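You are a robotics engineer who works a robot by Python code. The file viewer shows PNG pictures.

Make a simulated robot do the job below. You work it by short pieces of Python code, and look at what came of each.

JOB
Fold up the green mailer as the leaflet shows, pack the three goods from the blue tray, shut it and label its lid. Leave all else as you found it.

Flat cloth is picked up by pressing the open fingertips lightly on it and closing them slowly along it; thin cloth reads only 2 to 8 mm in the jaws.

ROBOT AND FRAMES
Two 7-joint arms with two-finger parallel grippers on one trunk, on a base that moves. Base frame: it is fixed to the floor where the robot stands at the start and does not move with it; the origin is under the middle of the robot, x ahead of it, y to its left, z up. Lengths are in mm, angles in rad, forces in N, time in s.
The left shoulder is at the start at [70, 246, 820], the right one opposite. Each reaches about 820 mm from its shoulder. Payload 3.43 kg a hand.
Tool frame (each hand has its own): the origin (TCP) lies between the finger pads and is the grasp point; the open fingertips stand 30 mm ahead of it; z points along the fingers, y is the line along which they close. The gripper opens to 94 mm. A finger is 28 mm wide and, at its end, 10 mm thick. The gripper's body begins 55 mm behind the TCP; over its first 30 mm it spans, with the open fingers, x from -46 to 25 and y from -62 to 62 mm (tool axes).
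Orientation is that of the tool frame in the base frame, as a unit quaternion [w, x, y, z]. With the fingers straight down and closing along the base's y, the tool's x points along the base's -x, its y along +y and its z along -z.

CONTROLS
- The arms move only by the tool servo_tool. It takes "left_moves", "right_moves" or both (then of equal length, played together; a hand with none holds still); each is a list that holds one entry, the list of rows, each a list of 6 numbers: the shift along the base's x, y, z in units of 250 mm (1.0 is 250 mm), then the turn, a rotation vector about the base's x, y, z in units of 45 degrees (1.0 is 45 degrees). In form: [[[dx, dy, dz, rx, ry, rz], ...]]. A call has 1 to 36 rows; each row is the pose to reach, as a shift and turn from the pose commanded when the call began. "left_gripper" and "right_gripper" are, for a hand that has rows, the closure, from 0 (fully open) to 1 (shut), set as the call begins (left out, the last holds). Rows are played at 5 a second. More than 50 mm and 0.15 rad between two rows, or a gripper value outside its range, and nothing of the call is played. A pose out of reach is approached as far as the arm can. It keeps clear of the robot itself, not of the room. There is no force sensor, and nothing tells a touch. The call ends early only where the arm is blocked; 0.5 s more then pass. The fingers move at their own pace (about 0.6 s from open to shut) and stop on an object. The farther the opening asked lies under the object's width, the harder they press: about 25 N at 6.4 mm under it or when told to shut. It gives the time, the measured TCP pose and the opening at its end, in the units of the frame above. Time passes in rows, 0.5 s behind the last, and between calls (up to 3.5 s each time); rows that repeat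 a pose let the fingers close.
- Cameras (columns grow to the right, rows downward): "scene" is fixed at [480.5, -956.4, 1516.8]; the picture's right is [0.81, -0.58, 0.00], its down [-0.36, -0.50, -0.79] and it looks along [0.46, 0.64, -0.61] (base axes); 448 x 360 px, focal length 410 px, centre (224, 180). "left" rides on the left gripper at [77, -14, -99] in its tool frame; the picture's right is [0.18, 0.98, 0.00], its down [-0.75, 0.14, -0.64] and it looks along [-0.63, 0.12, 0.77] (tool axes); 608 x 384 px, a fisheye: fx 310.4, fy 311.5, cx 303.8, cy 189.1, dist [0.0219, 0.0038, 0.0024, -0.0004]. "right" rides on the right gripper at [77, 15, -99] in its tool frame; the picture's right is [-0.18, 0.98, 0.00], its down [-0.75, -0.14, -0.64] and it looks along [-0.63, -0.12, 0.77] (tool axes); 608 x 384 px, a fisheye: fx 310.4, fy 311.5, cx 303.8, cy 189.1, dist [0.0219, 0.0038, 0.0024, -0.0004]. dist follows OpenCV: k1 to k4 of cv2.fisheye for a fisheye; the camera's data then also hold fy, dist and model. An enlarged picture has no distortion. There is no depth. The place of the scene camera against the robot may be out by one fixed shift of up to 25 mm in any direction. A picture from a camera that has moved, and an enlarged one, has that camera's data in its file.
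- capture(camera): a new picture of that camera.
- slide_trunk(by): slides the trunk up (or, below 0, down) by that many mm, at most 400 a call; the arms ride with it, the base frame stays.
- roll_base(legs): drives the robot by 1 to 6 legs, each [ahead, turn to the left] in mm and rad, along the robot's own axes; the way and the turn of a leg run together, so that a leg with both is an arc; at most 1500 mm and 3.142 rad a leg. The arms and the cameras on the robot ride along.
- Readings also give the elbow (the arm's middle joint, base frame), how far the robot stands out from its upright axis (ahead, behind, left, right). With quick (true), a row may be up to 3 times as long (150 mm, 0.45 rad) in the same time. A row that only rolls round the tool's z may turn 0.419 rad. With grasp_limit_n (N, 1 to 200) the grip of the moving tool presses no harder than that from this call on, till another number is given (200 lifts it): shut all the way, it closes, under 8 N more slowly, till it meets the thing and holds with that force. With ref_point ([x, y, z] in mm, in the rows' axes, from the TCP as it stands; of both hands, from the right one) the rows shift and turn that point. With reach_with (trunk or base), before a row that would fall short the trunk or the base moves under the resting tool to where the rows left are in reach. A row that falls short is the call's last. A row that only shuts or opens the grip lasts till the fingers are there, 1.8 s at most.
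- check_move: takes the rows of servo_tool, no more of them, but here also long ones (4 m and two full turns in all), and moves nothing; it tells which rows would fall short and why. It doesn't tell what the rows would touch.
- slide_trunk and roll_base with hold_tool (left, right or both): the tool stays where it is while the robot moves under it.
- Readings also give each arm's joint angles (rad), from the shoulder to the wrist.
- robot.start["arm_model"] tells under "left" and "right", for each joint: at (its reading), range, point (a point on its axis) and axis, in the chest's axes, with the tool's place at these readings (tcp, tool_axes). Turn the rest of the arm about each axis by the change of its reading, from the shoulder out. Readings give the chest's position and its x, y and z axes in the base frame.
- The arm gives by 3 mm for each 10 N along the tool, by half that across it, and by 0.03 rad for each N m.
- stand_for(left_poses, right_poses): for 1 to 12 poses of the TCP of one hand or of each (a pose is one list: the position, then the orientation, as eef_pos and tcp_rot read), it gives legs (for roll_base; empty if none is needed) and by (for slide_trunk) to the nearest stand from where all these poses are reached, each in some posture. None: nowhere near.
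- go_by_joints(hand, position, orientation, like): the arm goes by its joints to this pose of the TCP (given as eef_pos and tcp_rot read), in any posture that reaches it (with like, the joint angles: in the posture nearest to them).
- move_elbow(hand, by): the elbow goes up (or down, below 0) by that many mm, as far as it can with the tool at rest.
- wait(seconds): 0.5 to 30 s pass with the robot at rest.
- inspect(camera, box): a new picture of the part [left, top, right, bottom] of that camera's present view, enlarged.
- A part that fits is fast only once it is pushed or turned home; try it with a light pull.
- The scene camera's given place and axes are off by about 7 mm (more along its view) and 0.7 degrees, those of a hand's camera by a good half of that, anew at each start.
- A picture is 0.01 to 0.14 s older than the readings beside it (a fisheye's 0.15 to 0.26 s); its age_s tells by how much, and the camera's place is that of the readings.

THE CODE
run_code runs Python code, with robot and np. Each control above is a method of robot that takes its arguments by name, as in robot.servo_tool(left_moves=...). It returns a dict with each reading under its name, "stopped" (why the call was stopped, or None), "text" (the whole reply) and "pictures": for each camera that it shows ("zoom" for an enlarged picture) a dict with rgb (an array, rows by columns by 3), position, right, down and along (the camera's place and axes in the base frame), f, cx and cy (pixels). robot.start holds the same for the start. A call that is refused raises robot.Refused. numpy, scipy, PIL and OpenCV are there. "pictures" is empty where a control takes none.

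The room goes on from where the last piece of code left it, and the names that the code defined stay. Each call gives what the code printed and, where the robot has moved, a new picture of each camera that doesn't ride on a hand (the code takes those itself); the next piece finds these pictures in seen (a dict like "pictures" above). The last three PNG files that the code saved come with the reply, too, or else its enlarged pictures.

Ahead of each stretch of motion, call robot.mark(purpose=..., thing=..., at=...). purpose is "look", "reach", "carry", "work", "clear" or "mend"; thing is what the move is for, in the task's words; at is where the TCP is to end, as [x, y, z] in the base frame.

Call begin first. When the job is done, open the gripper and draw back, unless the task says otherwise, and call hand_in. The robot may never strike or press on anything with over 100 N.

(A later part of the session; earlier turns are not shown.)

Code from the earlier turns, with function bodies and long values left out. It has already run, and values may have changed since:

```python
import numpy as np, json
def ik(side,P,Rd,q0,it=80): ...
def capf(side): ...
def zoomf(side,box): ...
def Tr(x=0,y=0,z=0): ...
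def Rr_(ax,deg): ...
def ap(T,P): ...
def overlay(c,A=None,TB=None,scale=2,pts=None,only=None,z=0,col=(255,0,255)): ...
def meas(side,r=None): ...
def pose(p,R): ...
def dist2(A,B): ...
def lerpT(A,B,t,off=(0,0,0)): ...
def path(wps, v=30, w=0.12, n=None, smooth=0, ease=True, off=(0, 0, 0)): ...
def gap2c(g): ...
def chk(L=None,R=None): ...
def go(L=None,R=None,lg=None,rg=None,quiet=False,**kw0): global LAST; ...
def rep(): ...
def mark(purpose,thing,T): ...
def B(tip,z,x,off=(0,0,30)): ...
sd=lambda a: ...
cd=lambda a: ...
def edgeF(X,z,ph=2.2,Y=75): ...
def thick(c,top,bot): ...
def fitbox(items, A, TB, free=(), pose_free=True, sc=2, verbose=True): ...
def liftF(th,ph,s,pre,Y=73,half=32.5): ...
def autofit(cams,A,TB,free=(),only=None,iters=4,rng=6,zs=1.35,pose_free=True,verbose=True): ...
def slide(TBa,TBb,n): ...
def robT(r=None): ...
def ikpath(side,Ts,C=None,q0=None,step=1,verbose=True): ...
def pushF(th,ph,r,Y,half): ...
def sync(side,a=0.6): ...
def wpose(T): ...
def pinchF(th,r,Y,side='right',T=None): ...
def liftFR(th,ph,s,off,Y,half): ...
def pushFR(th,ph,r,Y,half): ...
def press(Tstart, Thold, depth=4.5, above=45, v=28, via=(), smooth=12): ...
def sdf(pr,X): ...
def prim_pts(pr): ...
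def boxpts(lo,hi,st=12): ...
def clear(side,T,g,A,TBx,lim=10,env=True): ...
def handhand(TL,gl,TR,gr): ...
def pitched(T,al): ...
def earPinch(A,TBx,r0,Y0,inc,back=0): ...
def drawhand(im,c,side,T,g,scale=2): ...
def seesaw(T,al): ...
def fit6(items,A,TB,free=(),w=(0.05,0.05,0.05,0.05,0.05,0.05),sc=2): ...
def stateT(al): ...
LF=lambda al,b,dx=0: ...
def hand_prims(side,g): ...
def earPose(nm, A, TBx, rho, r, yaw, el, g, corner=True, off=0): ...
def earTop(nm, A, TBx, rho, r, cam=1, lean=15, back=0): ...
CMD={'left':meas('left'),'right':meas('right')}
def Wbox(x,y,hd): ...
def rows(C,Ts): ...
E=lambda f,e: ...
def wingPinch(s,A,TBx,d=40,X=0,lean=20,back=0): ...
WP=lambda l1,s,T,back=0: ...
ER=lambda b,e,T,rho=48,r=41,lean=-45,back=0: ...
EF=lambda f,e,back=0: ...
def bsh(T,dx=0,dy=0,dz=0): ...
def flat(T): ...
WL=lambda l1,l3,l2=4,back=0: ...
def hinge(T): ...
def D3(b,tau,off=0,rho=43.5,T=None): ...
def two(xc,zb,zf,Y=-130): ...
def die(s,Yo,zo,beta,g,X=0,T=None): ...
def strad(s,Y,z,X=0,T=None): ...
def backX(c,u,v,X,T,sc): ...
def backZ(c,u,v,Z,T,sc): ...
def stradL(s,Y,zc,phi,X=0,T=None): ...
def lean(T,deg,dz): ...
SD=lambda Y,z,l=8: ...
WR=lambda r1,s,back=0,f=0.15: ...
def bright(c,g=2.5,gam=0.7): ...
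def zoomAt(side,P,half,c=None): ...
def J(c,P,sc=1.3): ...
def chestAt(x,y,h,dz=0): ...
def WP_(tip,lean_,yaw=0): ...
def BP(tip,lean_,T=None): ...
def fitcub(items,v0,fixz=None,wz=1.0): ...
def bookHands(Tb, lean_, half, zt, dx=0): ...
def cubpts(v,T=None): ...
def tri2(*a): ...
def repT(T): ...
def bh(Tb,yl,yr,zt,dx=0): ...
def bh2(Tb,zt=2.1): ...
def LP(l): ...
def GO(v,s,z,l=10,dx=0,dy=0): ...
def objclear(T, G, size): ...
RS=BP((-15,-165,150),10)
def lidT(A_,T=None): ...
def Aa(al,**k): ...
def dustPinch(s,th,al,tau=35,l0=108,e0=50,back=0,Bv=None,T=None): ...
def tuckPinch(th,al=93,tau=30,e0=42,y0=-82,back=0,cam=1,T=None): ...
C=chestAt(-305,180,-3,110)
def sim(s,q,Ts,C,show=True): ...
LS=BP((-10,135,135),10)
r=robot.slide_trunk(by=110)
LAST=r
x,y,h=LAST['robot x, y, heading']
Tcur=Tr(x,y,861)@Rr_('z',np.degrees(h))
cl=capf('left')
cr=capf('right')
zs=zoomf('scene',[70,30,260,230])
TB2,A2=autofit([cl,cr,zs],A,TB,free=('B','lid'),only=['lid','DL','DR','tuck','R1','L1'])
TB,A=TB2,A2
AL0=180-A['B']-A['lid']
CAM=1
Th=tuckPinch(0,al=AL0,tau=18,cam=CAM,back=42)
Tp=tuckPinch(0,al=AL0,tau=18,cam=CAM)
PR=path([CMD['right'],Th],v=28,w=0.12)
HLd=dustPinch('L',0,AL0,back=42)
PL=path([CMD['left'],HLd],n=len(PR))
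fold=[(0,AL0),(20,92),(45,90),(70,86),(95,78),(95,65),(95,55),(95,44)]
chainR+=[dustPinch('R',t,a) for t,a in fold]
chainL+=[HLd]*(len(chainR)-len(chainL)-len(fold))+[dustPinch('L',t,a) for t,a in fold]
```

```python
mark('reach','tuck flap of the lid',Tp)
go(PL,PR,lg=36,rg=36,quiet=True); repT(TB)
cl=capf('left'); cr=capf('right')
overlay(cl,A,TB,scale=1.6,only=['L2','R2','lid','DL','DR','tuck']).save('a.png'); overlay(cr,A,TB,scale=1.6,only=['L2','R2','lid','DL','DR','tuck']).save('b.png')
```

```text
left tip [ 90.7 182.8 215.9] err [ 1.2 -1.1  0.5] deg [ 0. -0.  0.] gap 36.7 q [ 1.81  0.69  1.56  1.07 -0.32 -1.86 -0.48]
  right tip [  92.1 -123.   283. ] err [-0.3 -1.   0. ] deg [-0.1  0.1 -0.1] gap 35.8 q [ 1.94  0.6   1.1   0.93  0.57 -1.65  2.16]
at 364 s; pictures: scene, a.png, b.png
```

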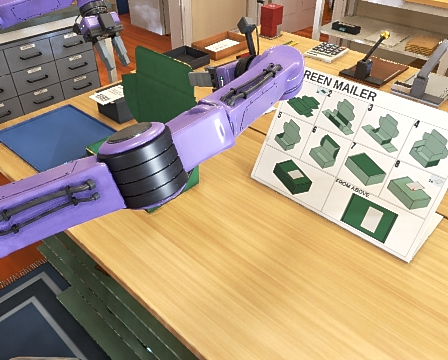

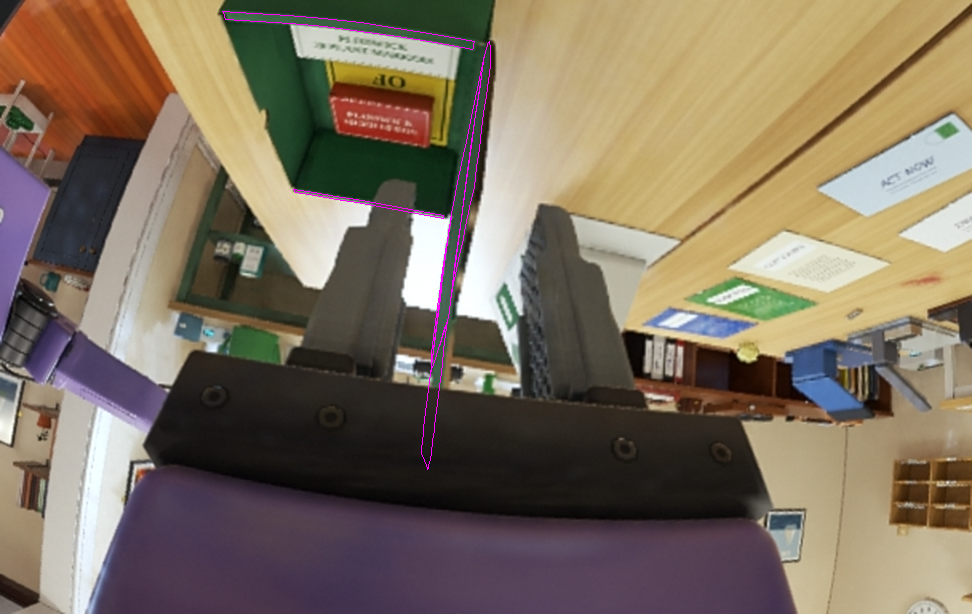

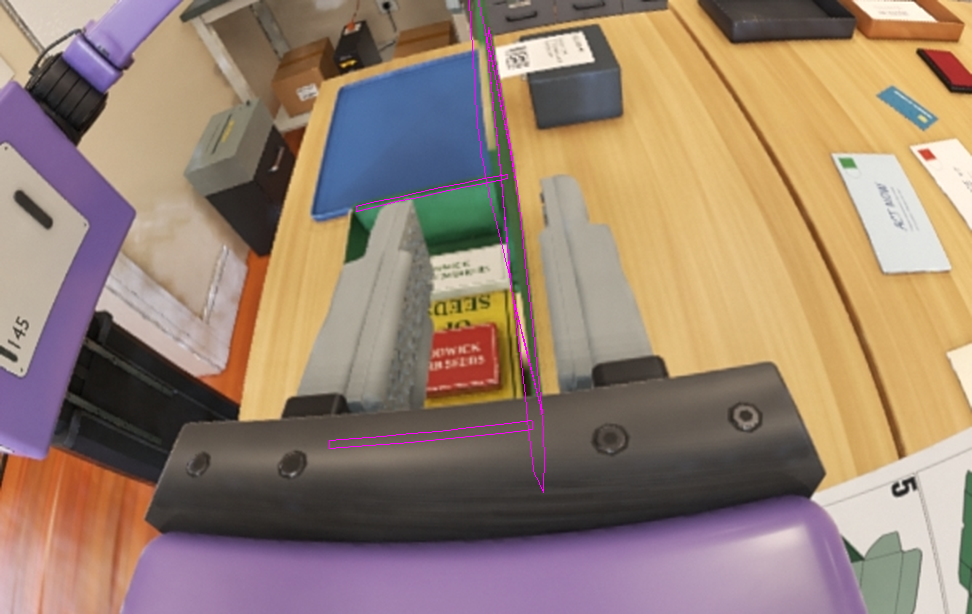

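```python
go(R=path([CMD['right'],Tp],n=4),quiet=True)
go(R=[Tp],rg=0,quiet=True); repT(TB)
def ease(n): 
    t=np.arange(1,n+1)/n; return t-0.3*np.sin(2*np.pi*t)/(2*np.pi)
if 1.5<LAST['right_finger_gap']<8:
    P=[tuckPinch(96*t,al=AL0,tau=18,cam=CAM) for t in ease(16)]
    mark('work','tuck flap of the lid',P[-1])
    go(R=P,quiet=True); repT(TB); A['tuck']=96
cl=capf('left'); cr=capf('right')
overlay(cl,A,TB,scale=1.6,only=['L2','R2','lid','DL','DR','tuck']).save('a.png'); overlay(cr,A,TB,scale=1.6,only=['L2','R2','lid','DL','DR','tuck']).save('b.png')
```

```text
left tip [ 90.6 183.1 215.8] err [ 1.1 -0.8  0.4] deg [ 0. -0.  0.] gap 36.7 q [ 1.81  0.69  1.56  1.08 -0.32 -1.86 -0.48]
  right tip [ 91.1 -83.1 270.5] err [-0.7 -1.1  0.5] deg [-0.1  0.  -0. ] gap 1.8 q [ 1.94  0.57  1.08  1.    0.54 -1.52  2.09]
  left tip [ 90.7 183.1 215.7] err [ 1.3 -0.8  0.3] deg [ 0. -0.  0.] gap 36.7 q [ 1.81  0.69  1.56  1.08 -0.32 -1.86 -0.48]
  right tip [ 48.6 -82.5 224.7] err [ 0.6 -0.6 -0.7] deg [-0.   0.4  0.2] gap 1.8 q [ 1.46  1.02  1.58  1.68  0.26 -0.76  0.  ]
at 369 s; pictures: scene, a.png, b.png
```

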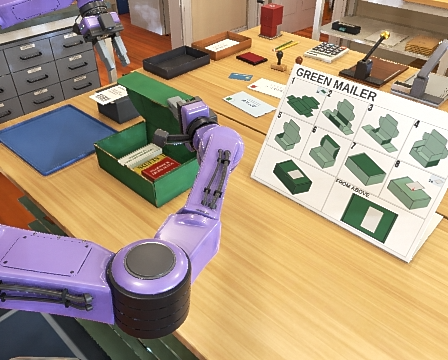

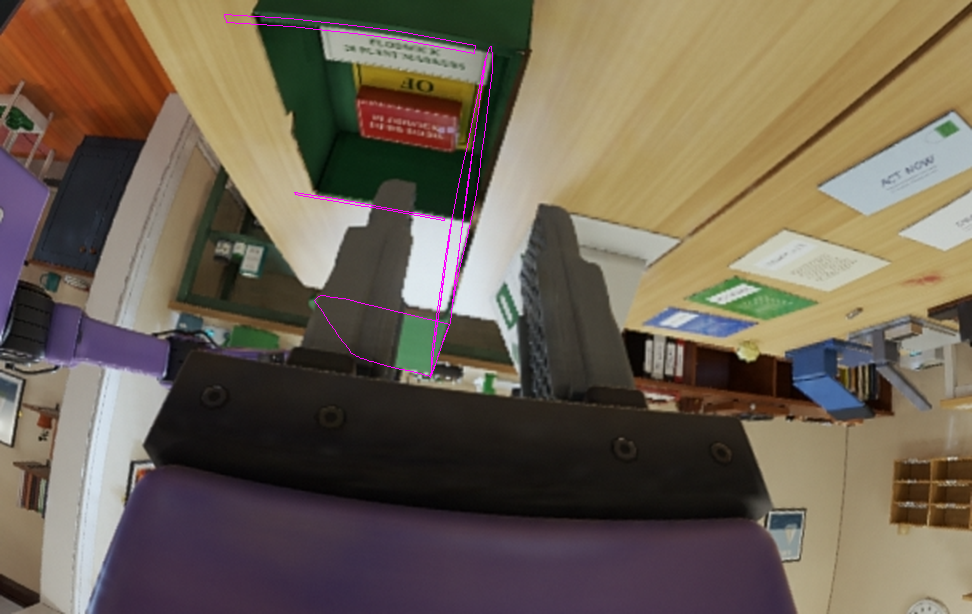

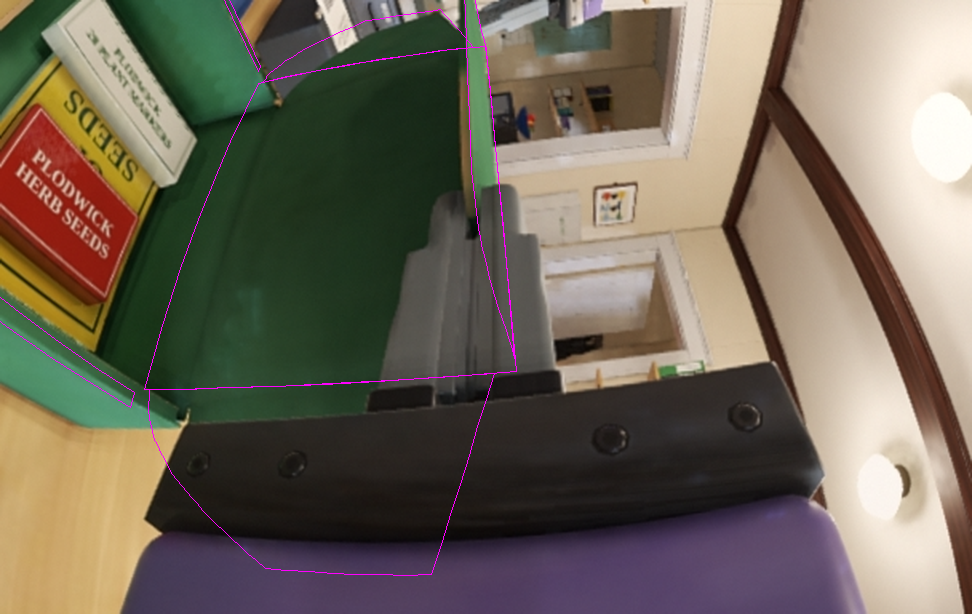

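```python
zs=zoomf('scene',[80,60,240,220])
it=[(cl,(253,12),'L1',(76.2,80,0)),(cl,(531,50),'L1',(76.2,-80,0))]
T0_=TB@Tr(22,0,0); A0_=dict(A); A0_.update(lid=9,tuck=88)
TB2,A2=autofit([cl,cr,zs],A0_,T0_,free=('lid','F'),only=['DL','R1','L1','F'],rng=8,iters=5)
overlay(zs,A2,TB2,scale=2.2,only=['lid','tuck','DL','DR','R1','F','R2','L2']).save('c.png')
overlay(cl,A2,TB2,scale=1.6,only=['L2','R2','lid','DL','DR','tuck','F']).save('a.png'); overlay(cr,A2,TB2,scale=1.6,only=['L2','R2','lid','DL','DR','tuck']).save('b.png')
```

```text
n 119 med res 0.62 box in W [262.   149.12] -0.08 {'lid': 12.1, 'F': 88.5}
at 369 s; pictures: c.png, a.png, b.png
```

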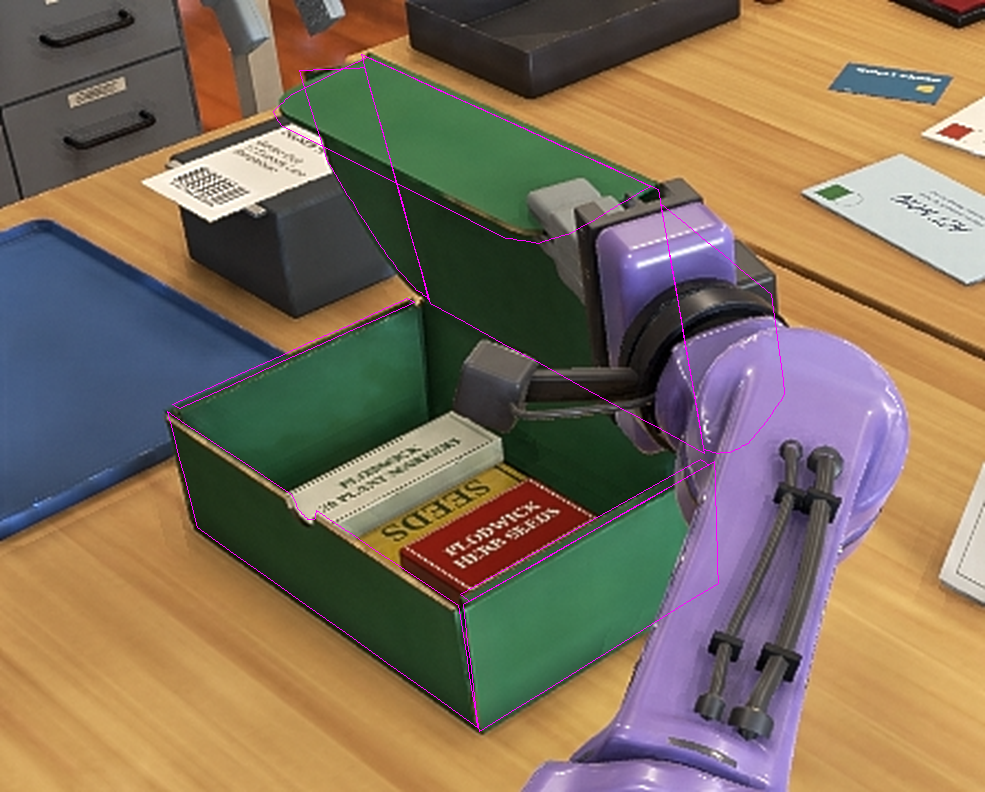

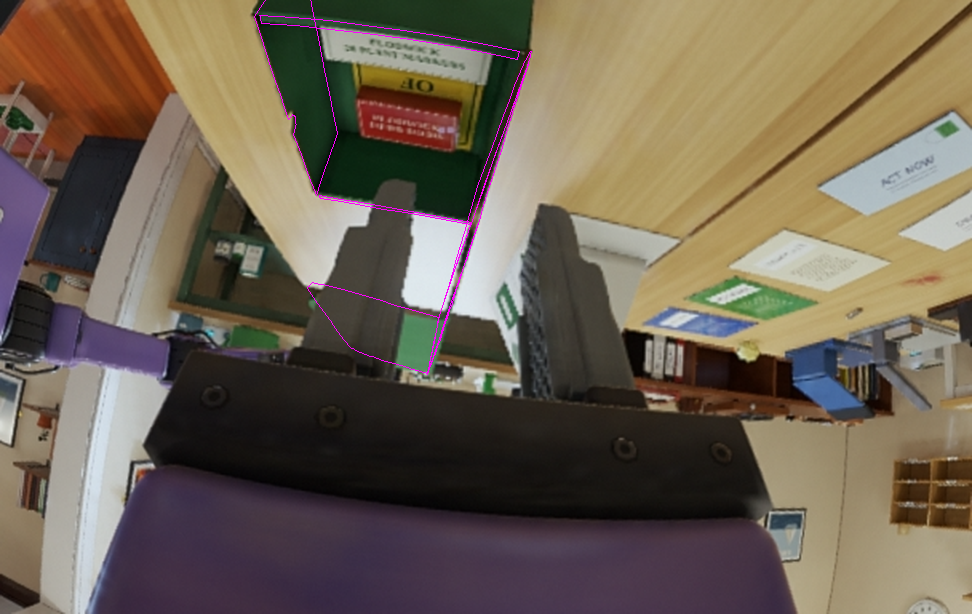

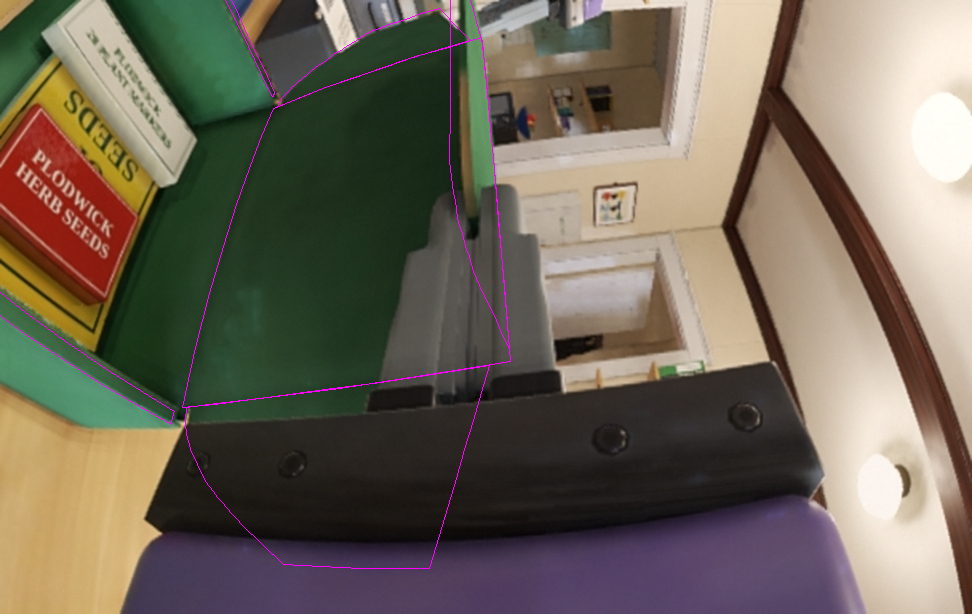

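```python
TB,A=TB2,A2; iTB=np.linalg.inv(TB); A.update(tuck=85,F=87.5)
Cn=CMD['right']; Wd=Tr(z=10)@Cn@Tr(z=-42)
P1=[Tr(z=4)@Cn,Tr(z=8)@Cn]+path([Tr(z=8)@Cn,Wd],n=3,ease=False)
Ar=Aa(91,tuck=35)
HRd=dustPinch('R',0,91,back=40); HLd=dustPinch('L',0,91,back=40)
mid=Tr(z=28)@lerpT(Wd,HRd,0.5)
P2=path([Wd,mid,HRd],v=25,w=0.125,smooth=20); print(len(P2))
print([clear('right',T,94,Ar,TB,12) for T in P1]); print([clear('right',T,g,Ar,TB,15) for T,g in zip(P2,[80,60,45]+[36]*30)])
PL2=path([CMD['left'],HLd],n=len(P2))
chk([CMD['left']]*len(P1)+PL2,P1+P2)
```

```text
19
[{}, {}, {}, {}, {}]
[{}, {}, {}, {}, {}, {}, {}, {}, {}, {}, {}, {}, {}, {'f-|DR': 13}, {'f-|DR': 14}, {'f-|DR': 14}, {}, {}, {}]
check: every row is in reach
at 369 s; pictures: scene
```

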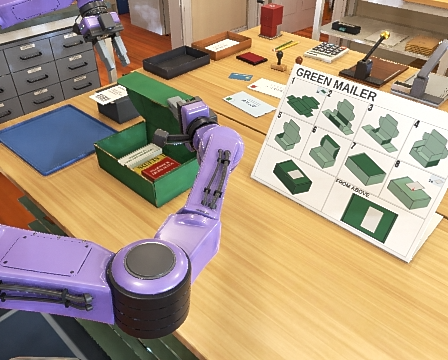

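```python
mark('clear','tuck flap of the lid',Wd)
go(R=[Tr(z=0.5)@Cn]+P1,rg=94,quiet=True)
zs=zoomf('scene',[80,40,250,220]); cl=capf('left'); cr=capf('right')
TB2,A2=autofit([cl,cr,zs],Ar,TB,free=('lid','tuck'),only=['DL','DR','R1','L1','F','tuck'],rng=9,iters=5)
overlay(zs,A2,TB2,scale=2.2,only=['lid','tuck','DL','DR','R1','F','R2','L2']).save('c.png')
overlay(cl,A2,TB2,scale=1.6,only=['L2','R2','lid','DL','DR','tuck','F']).save('a.png'); overlay(cr,A2,TB2,scale=1.6,only=['L2','R2','lid','DL','DR','tuck']).save('b.png')
```

```text
n 165 med res 0.42 box in W [261.99 147.83] -0.41 {'lid': 2.1, 'tuck': 41.8}
at 372 s; pictures: scene, c.png, a.png, b.png
```

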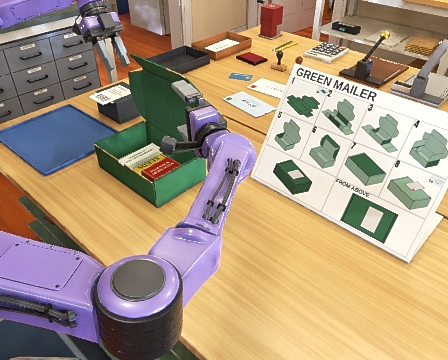

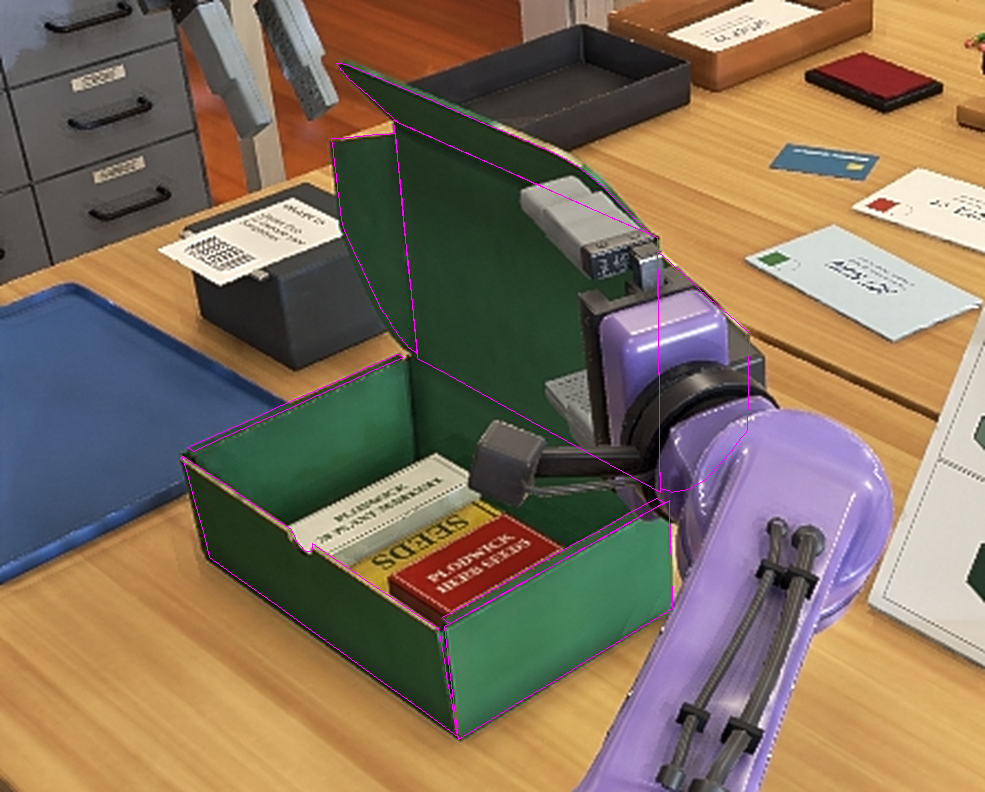

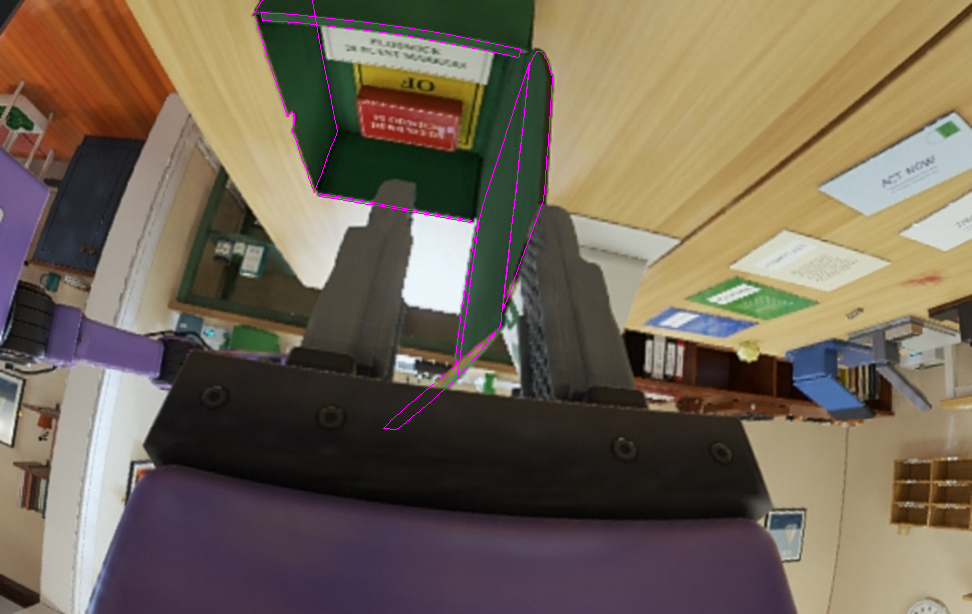

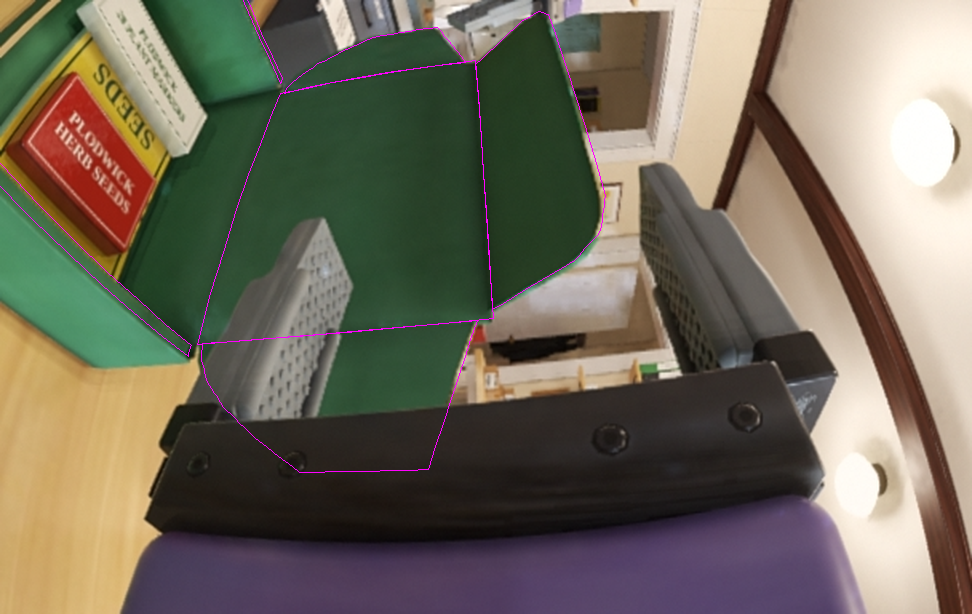

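```python
TB,A=TB2,A2; iTB=np.linalg.inv(TB); AL0=180-A['B']-A['lid']
HRd=dustPinch('R',0,AL0,back=38); HLd=dustPinch('L',0,AL0,back=38)
mid=Tr(z=30)@lerpT(Wd,HRd,0.5)
P2=path([CMD['right'],mid,HRd],v=25,w=0.125,smooth=20); PL2=path([CMD['left'],HLd],n=len(P2))
print([clear('right',T,g,A,TB,12) for T,g in zip(P2,[80,60,45]+[36]*30)])
mark('reach','dust flaps of the lid',dustPinch('R',0,AL0))
go(PL2,P2,rg=36,quiet=True); repT(TB)
cl=capf('left'); cr=capf('right')
overlay(cl,A,TB,scale=1.6,only=['L2','R2','lid','DL','DR','tuck']).save('a.png'); overlay(cr,A,TB,scale=1.6,only=['L2','R2','lid','DL','DR','tuck']).save('b.png')
fold=[(0,AL0),(20,AL0),(45,90),(70,86),(95,78),(95,65),(95,55),(95,43)]
chk([dustPinch('L',t,a) for t,a in fold],[dustPinch('R',t,a) for t,a in fold])
```

```text
[{}, {}, {}, {}, {}, {}, {}, {}, {}, {}, {}, {}, {}, {}, {}, {}, {}, {}]
  left tip [ 86.7 181.5 212.9] err [ 0.1 -0.1  0.6] deg [ 0.   0.4 -0.3] gap 36.7 q [ 1.8   0.6   1.55  0.92 -0.3  -1.89 -0.53]
  right tip [  86.  -183.2  212.5] err [-0.7 -1.7  0.1] deg [0.2 0.1 0.1] gap 35.8 q [ 1.8   0.44  1.52  0.63 -0.19 -2.05 -0.63]
check: every row is in reach
at 376 s; pictures: scene, a.png, b.png
```

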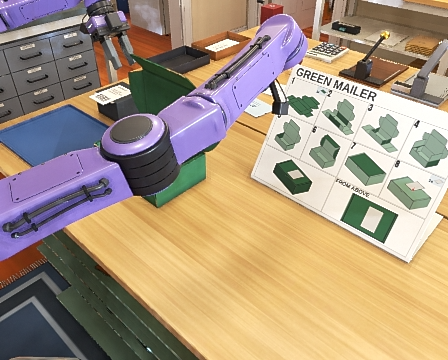

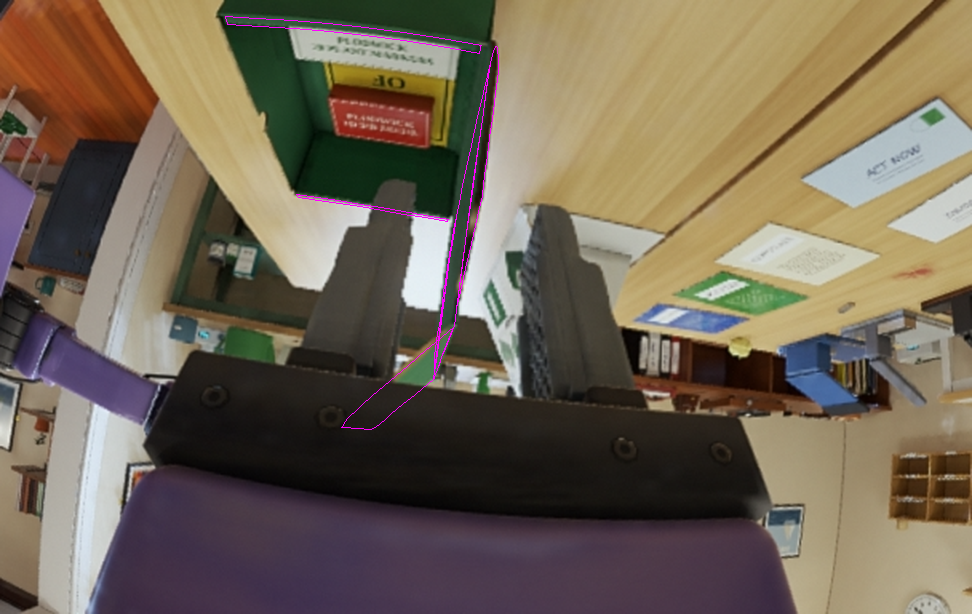

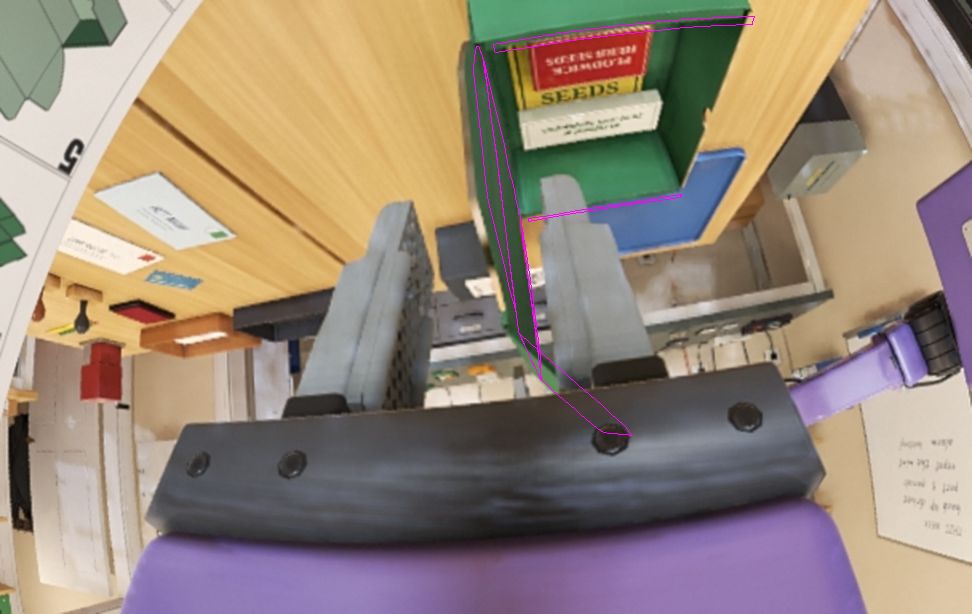

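```python
TB=TB@Tr(x=3.2); iTB=np.linalg.inv(TB)
PLp,PRp=dustPinch('L',0,AL0),dustPinch('R',0,AL0)
go(path([CMD['left'],PLp],n=4),path([CMD['right'],PRp],n=4),quiet=True)
go([PLp],[PRp],lg=0,rg=0,quiet=True); repT(TB)
cl=capf('left'); cr=capf('right')
overlay(cl,A,TB,scale=1.6,only=['L2','R2','lid','DL','DR','tuck']).save('a.png'); overlay(cr,A,TB,scale=1.6,only=['L2','R2','lid','DL','DR','tuck']).save('b.png')
```

```text
left tip [ 86.9 159.4 181.6] err [ 1.  -0.5  0.6] deg [ 0.3 -0.  -0.4] gap 2.3 q [ 1.76  0.58  1.53  0.96 -0.36 -1.78 -0.58]
  right tip [  84.8 -161.7  180.5] err [-1.2 -1.8 -0.6] deg [-0.1  0.   0.1] gap 1.7 q [ 1.76  0.46  1.5   0.73 -0.26 -1.91 -0.68]
at 378 s; pictures: scene, a.png, b.png
```

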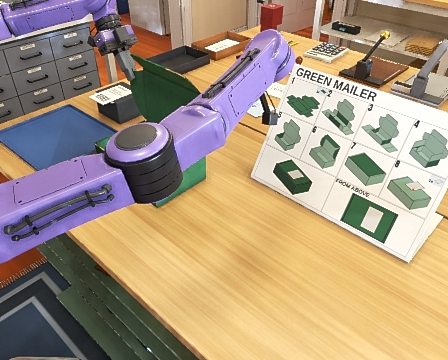

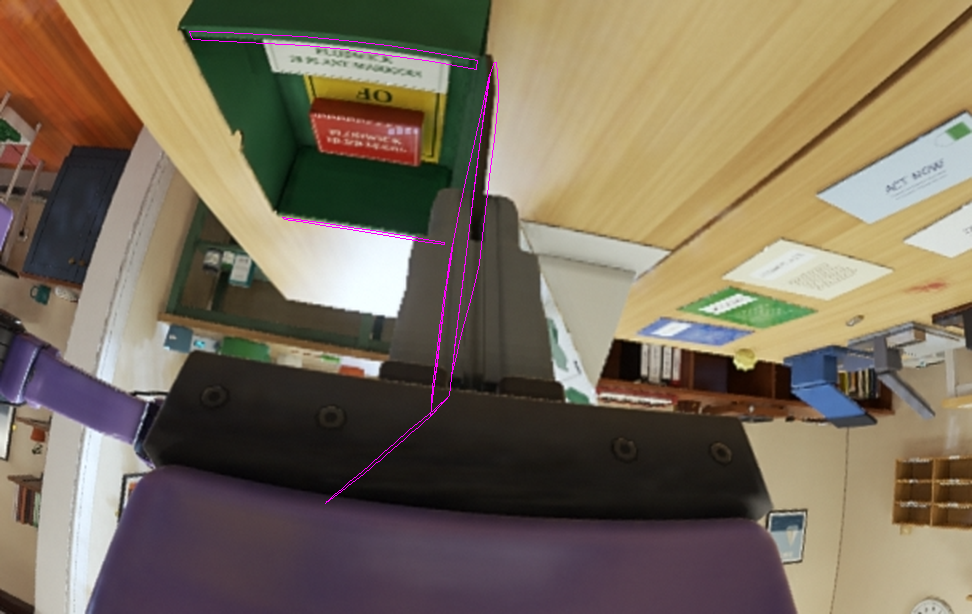

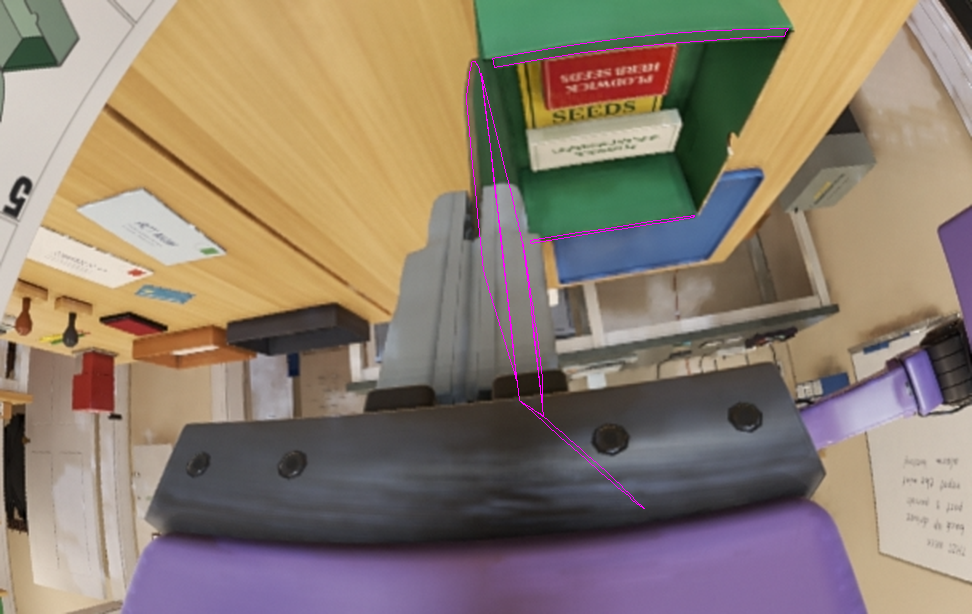

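```python
ts=ease(19)
sq=[(96*t,AL0-(AL0-76)*t**2.5) for t in ts]
PL=[dustPinch('L',t,a) for t,a in sq]; PR=[dustPinch('R',t,a) for t,a in sq]
print(np.max([dist2(a,b) for a,b in zip(PL[:-1],PL[1:])],0))
mark('work','dust flaps of the lid',PR[-1])
go(PL,PR,quiet=True); repT(TB)
A=Aa(76,DL=96,DR=96)
cl=capf('left'); cr=capf('right'); zs=zoomf('scene',[80,40,250,220])
overlay(cl,A,TB,scale=1.6,only=['L2','R2','lid','DL','DR','tuck']).save('a.png'); overlay(cr,A,TB,scale=1.6,only=['L2','R2','lid','DL','DR','tuck']).save('b.png')
overlay(zs,A,TB,scale=2.2,only=['lid','tuck','DL','DR','R1','F','R2','L2']).save('c.png')
```

```text
[9.39 0.12]
  left tip [  8.3 104.4 168.1] err [-0.7 -0.1  2.1] deg [ 0.2 -0.  -0.5] gap 2.3 q [ 2.2   0.58  1.09  2.06 -1.63 -1.48  2.17]
  right tip [   8.5 -106.6  165. ] err [-0.5 -2.1 -1. ] deg [-0.1 -0.1  0.3] gap 1.7 q [ 2.18  0.65  1.08  2.07 -1.71 -1.37  2.03]
at 382 s; pictures: scene, a.png, b.png, c.png
```

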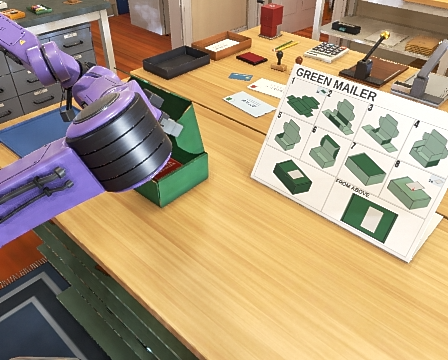

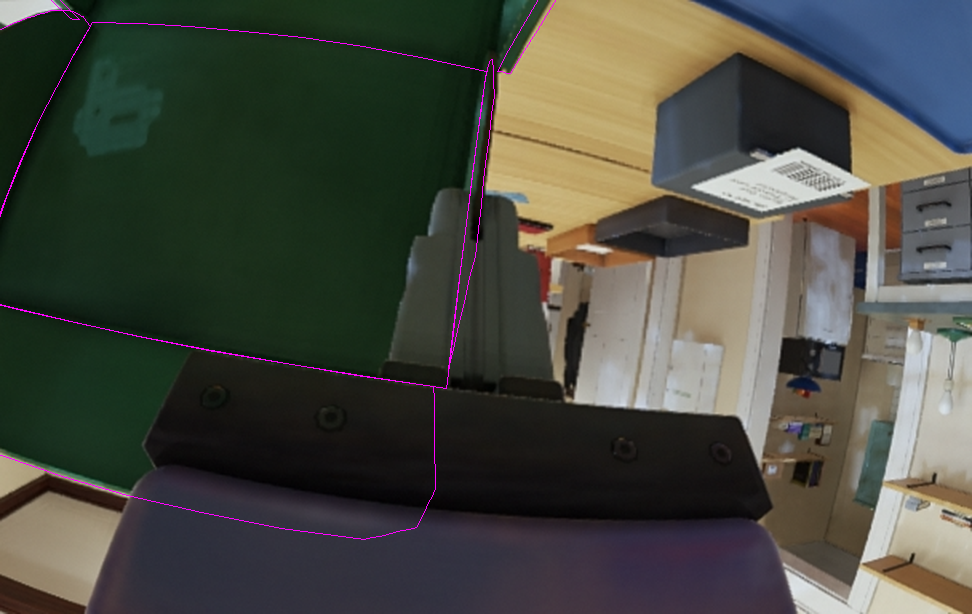

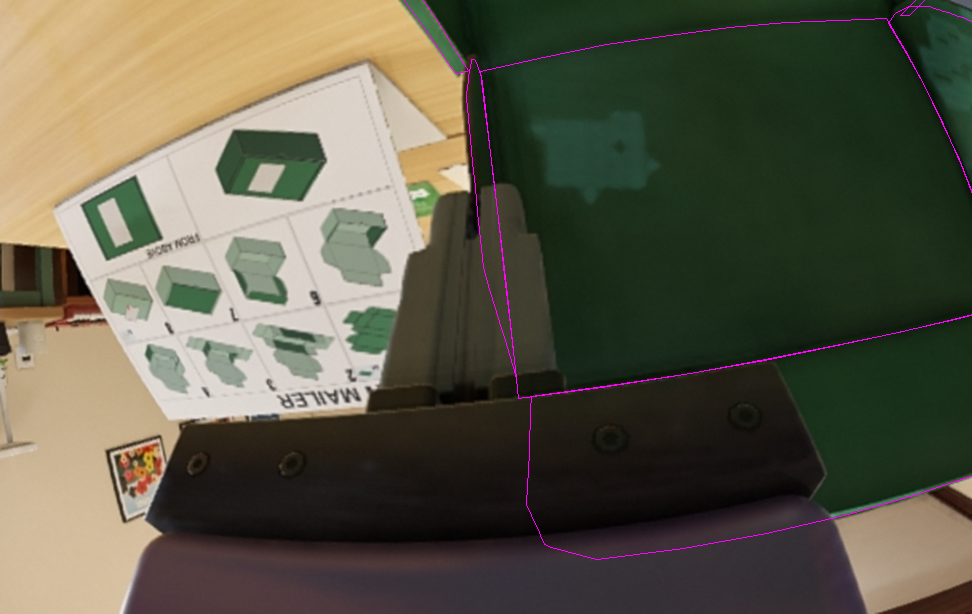

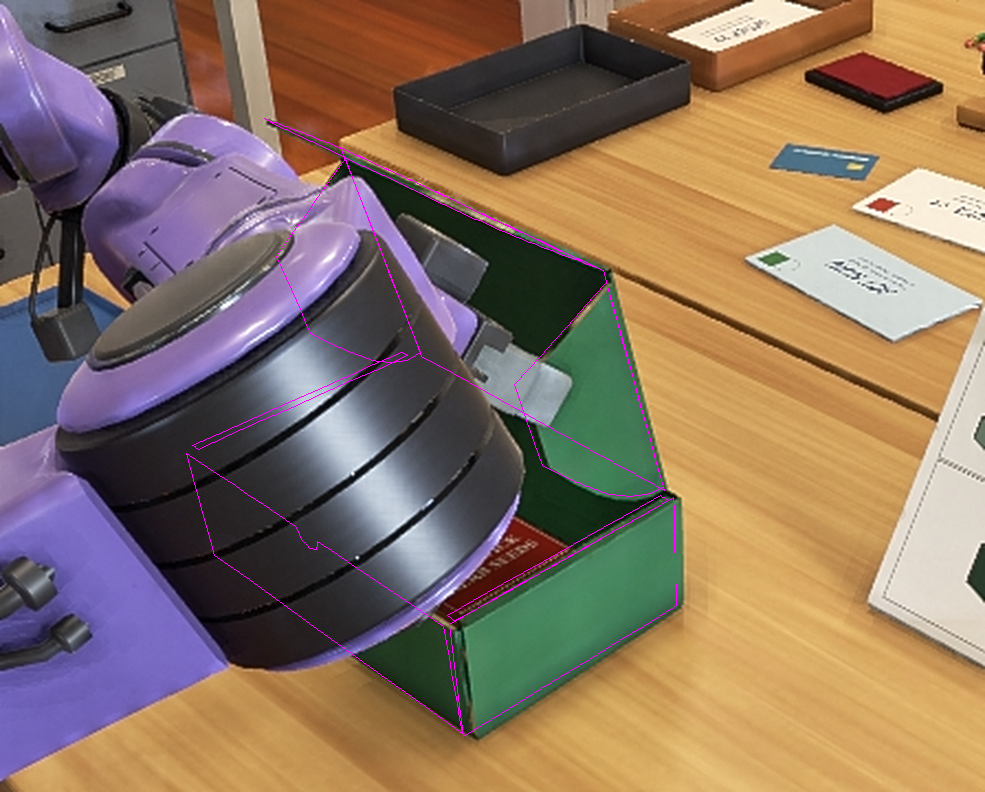

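```python
sq=[(96,76-(76-42)*t) for t in ease(11)]
PL=[dustPinch('L',t,a) for t,a in sq]; PR=[dustPinch('R',t,a) for t,a in sq]
chk(PL,PR)
mark('work','lid of the mailer',PR[-1])
go(PL,PR,quiet=True); repT(TB)
A=Aa(42,DL=96,DR=96)
cl=capf('left'); cr=capf('right'); zs=zoomf('scene',[80,60,250,220])
overlay(cl,A,TB,scale=1.6,only=['L2','R2','lid','DL','DR','tuck','F']).save('a.png'); overlay(cr,A,TB,scale=1.6,only=['L2','R2','lid','DL','DR','tuck','F']).save('b.png')
overlay(zs,A,TB,scale=2.2,only=['lid','tuck','DL','DR','R1','F','R2','L2']).save('c.png')
```

```text
check: every row is in reach
  left tip [-30.9 103.1 112.3] err [-0.8 -1.3  3.6] deg [ 0.3 -0.4 -0.3] gap 2.3 q [ 1.85  0.47  0.9   2.26 -2.29 -2.17  3.01]
  right tip [ -32.  -107.   109.7] err [-1.8 -2.5  1. ] deg [-0.3 -0.4  0.2] gap 1.9 q [ 1.88  0.57  0.84  2.29 -2.52 -1.96  2.88]
at 385 s; pictures: scene, a.png, b.png, c.png
```

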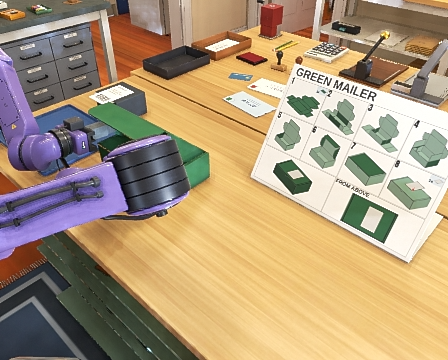

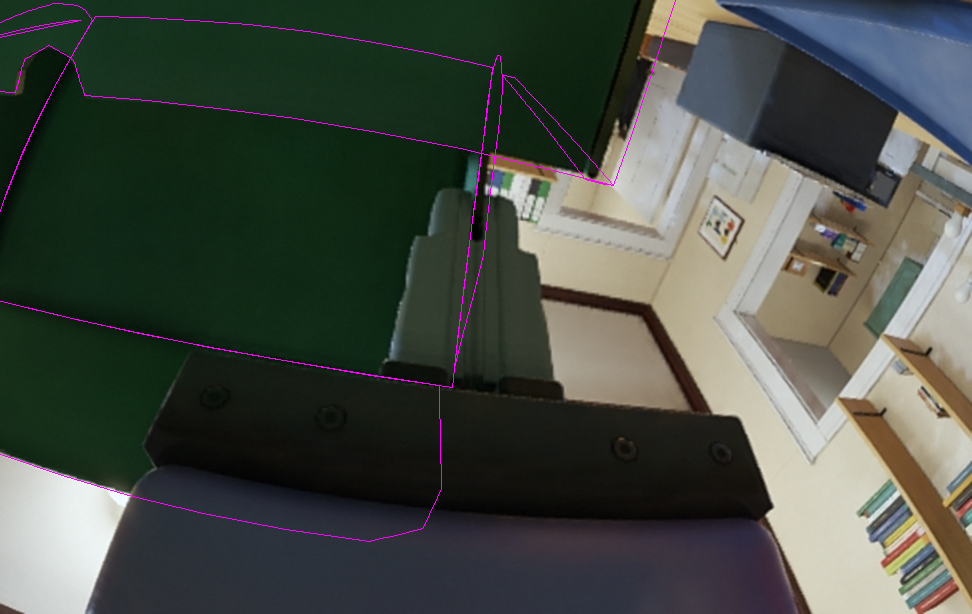

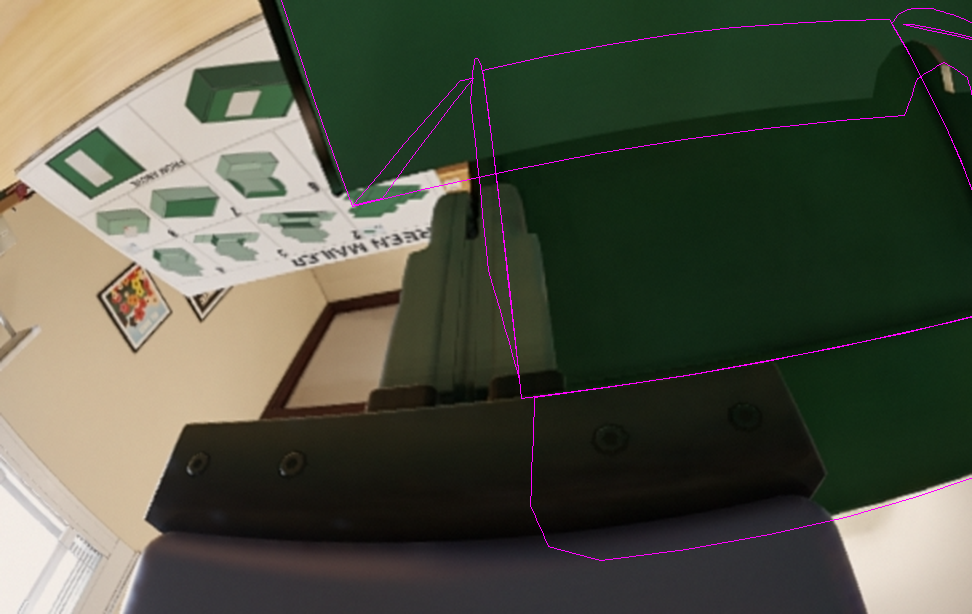

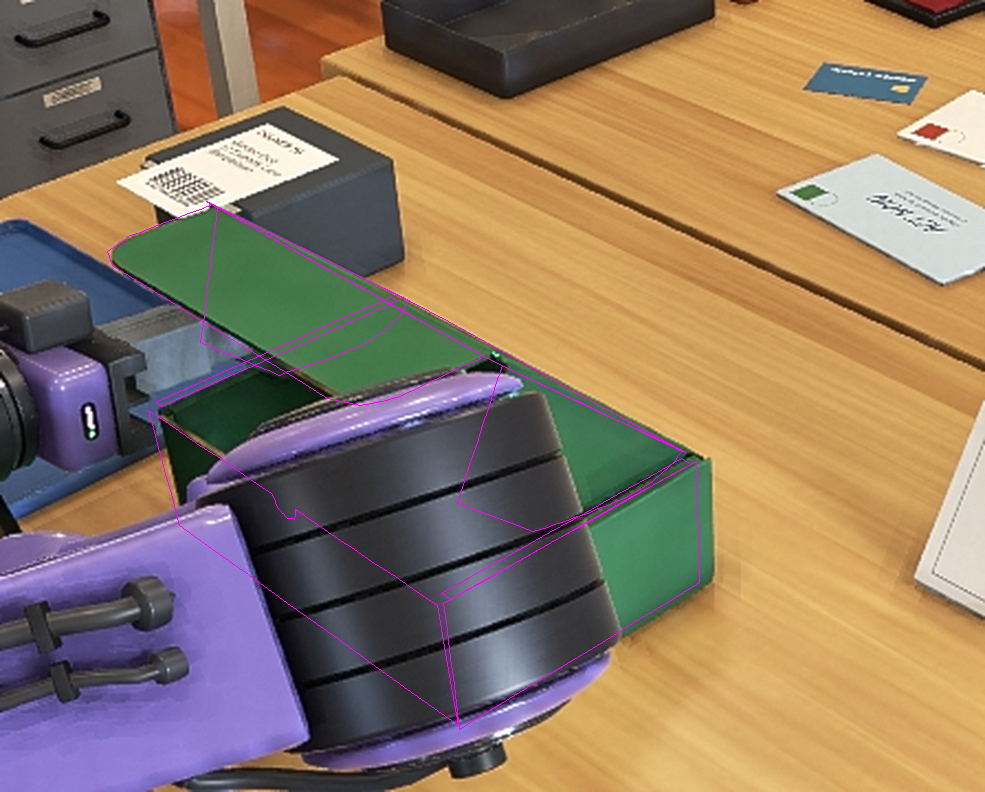

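```python
def pitchAbout(T,deg,off=(0,0,30)):
    X=iTB@T; p=ap(X,off); R=Rr_('y',deg)[:3,:3]@X[:3,:3]; return TB@pose(p-R@np.array(off,float),R)
Wl=bsh(pitchAbout(CMD['left']@Tr(z=-36),10),dy=4,dz=-2); Wr=bsh(pitchAbout(CMD['right']@Tr(z=-36),10),dy=-4,dz=-2)
PL=[bsh(CMD['left'],dy=2)]+path([bsh(CMD['left'],dy=2),Wl],n=4); PR=[bsh(CMD['right'],dy=-2)]+path([bsh(CMD['right'],dy=-2),Wr],n=4)
Ar=Aa(42,DL=88,DR=88)
print([clear('left',T,30,Ar,TB,10) for T in PL]); print([clear('right',T,30,Ar,TB,10) for T in PR]); chk(PL,PR)
print(ap(iTB,ap(Wl,(0,0,30))),TB[:3,:3].T@Wl[:3,2])
```

```text
[{'f+|DL': 6}, {'f+|DL': 7}, {'f+|DL': 7}, {'f+|DL': 9}, {}]
[{'f-|DR': 6}, {'f-|DR': 7}, {'f-|DR': 7}, {'f-|DR': 9}, {}]
check: every row is in reach
[-65.88 106.42 110.99] [ 0.95  0.06 -0.29]
at 385 s; pictures: scene
```

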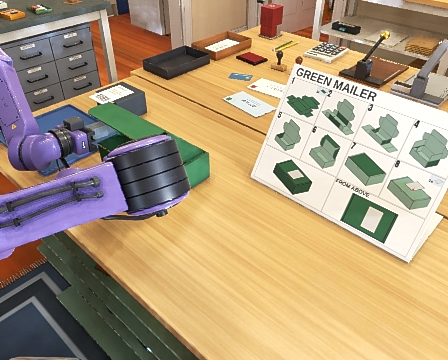

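```python
mark('clear','dust flaps of the lid',Wr)
go(PL,PR,lg=28,rg=28,quiet=True); repT(TB)
cl=capf('left'); cr=capf('right'); zs=zoomf('scene',[80,60,250,220])
overlay(bright(cl,1.6),Ar,TB,scale=1.6,only=['lid','DL','DR','tuck','F']).save('a.png'); overlay(bright(cr,1.6),Ar,TB,scale=1.6,only=['lid','DL','DR','tuck','F']).save('b.png')
overlay(zs,Ar,TB,scale=2.2,only=['lid','tuck','DL','DR','R1','F','R2','L2']).save('c.png')
```

```text
left tip [-66.1 106.6 112.1] err [-0.2  0.2  1.2] deg [-0.   0.1 -0.1] gap 27.8 q [ 1.75  0.6   1.09  2.39 -2.15 -2.18  2.86]
  right tip [ -67.4 -106.5  111.7] err [-1.5 -0.2  0.7] deg [0.  0.  0.3] gap 28.1 q [ 1.96  0.64  0.9   2.44 -2.32 -1.9   2.78]
at 386 s; pictures: scene, a.png, b.png, c.png
```

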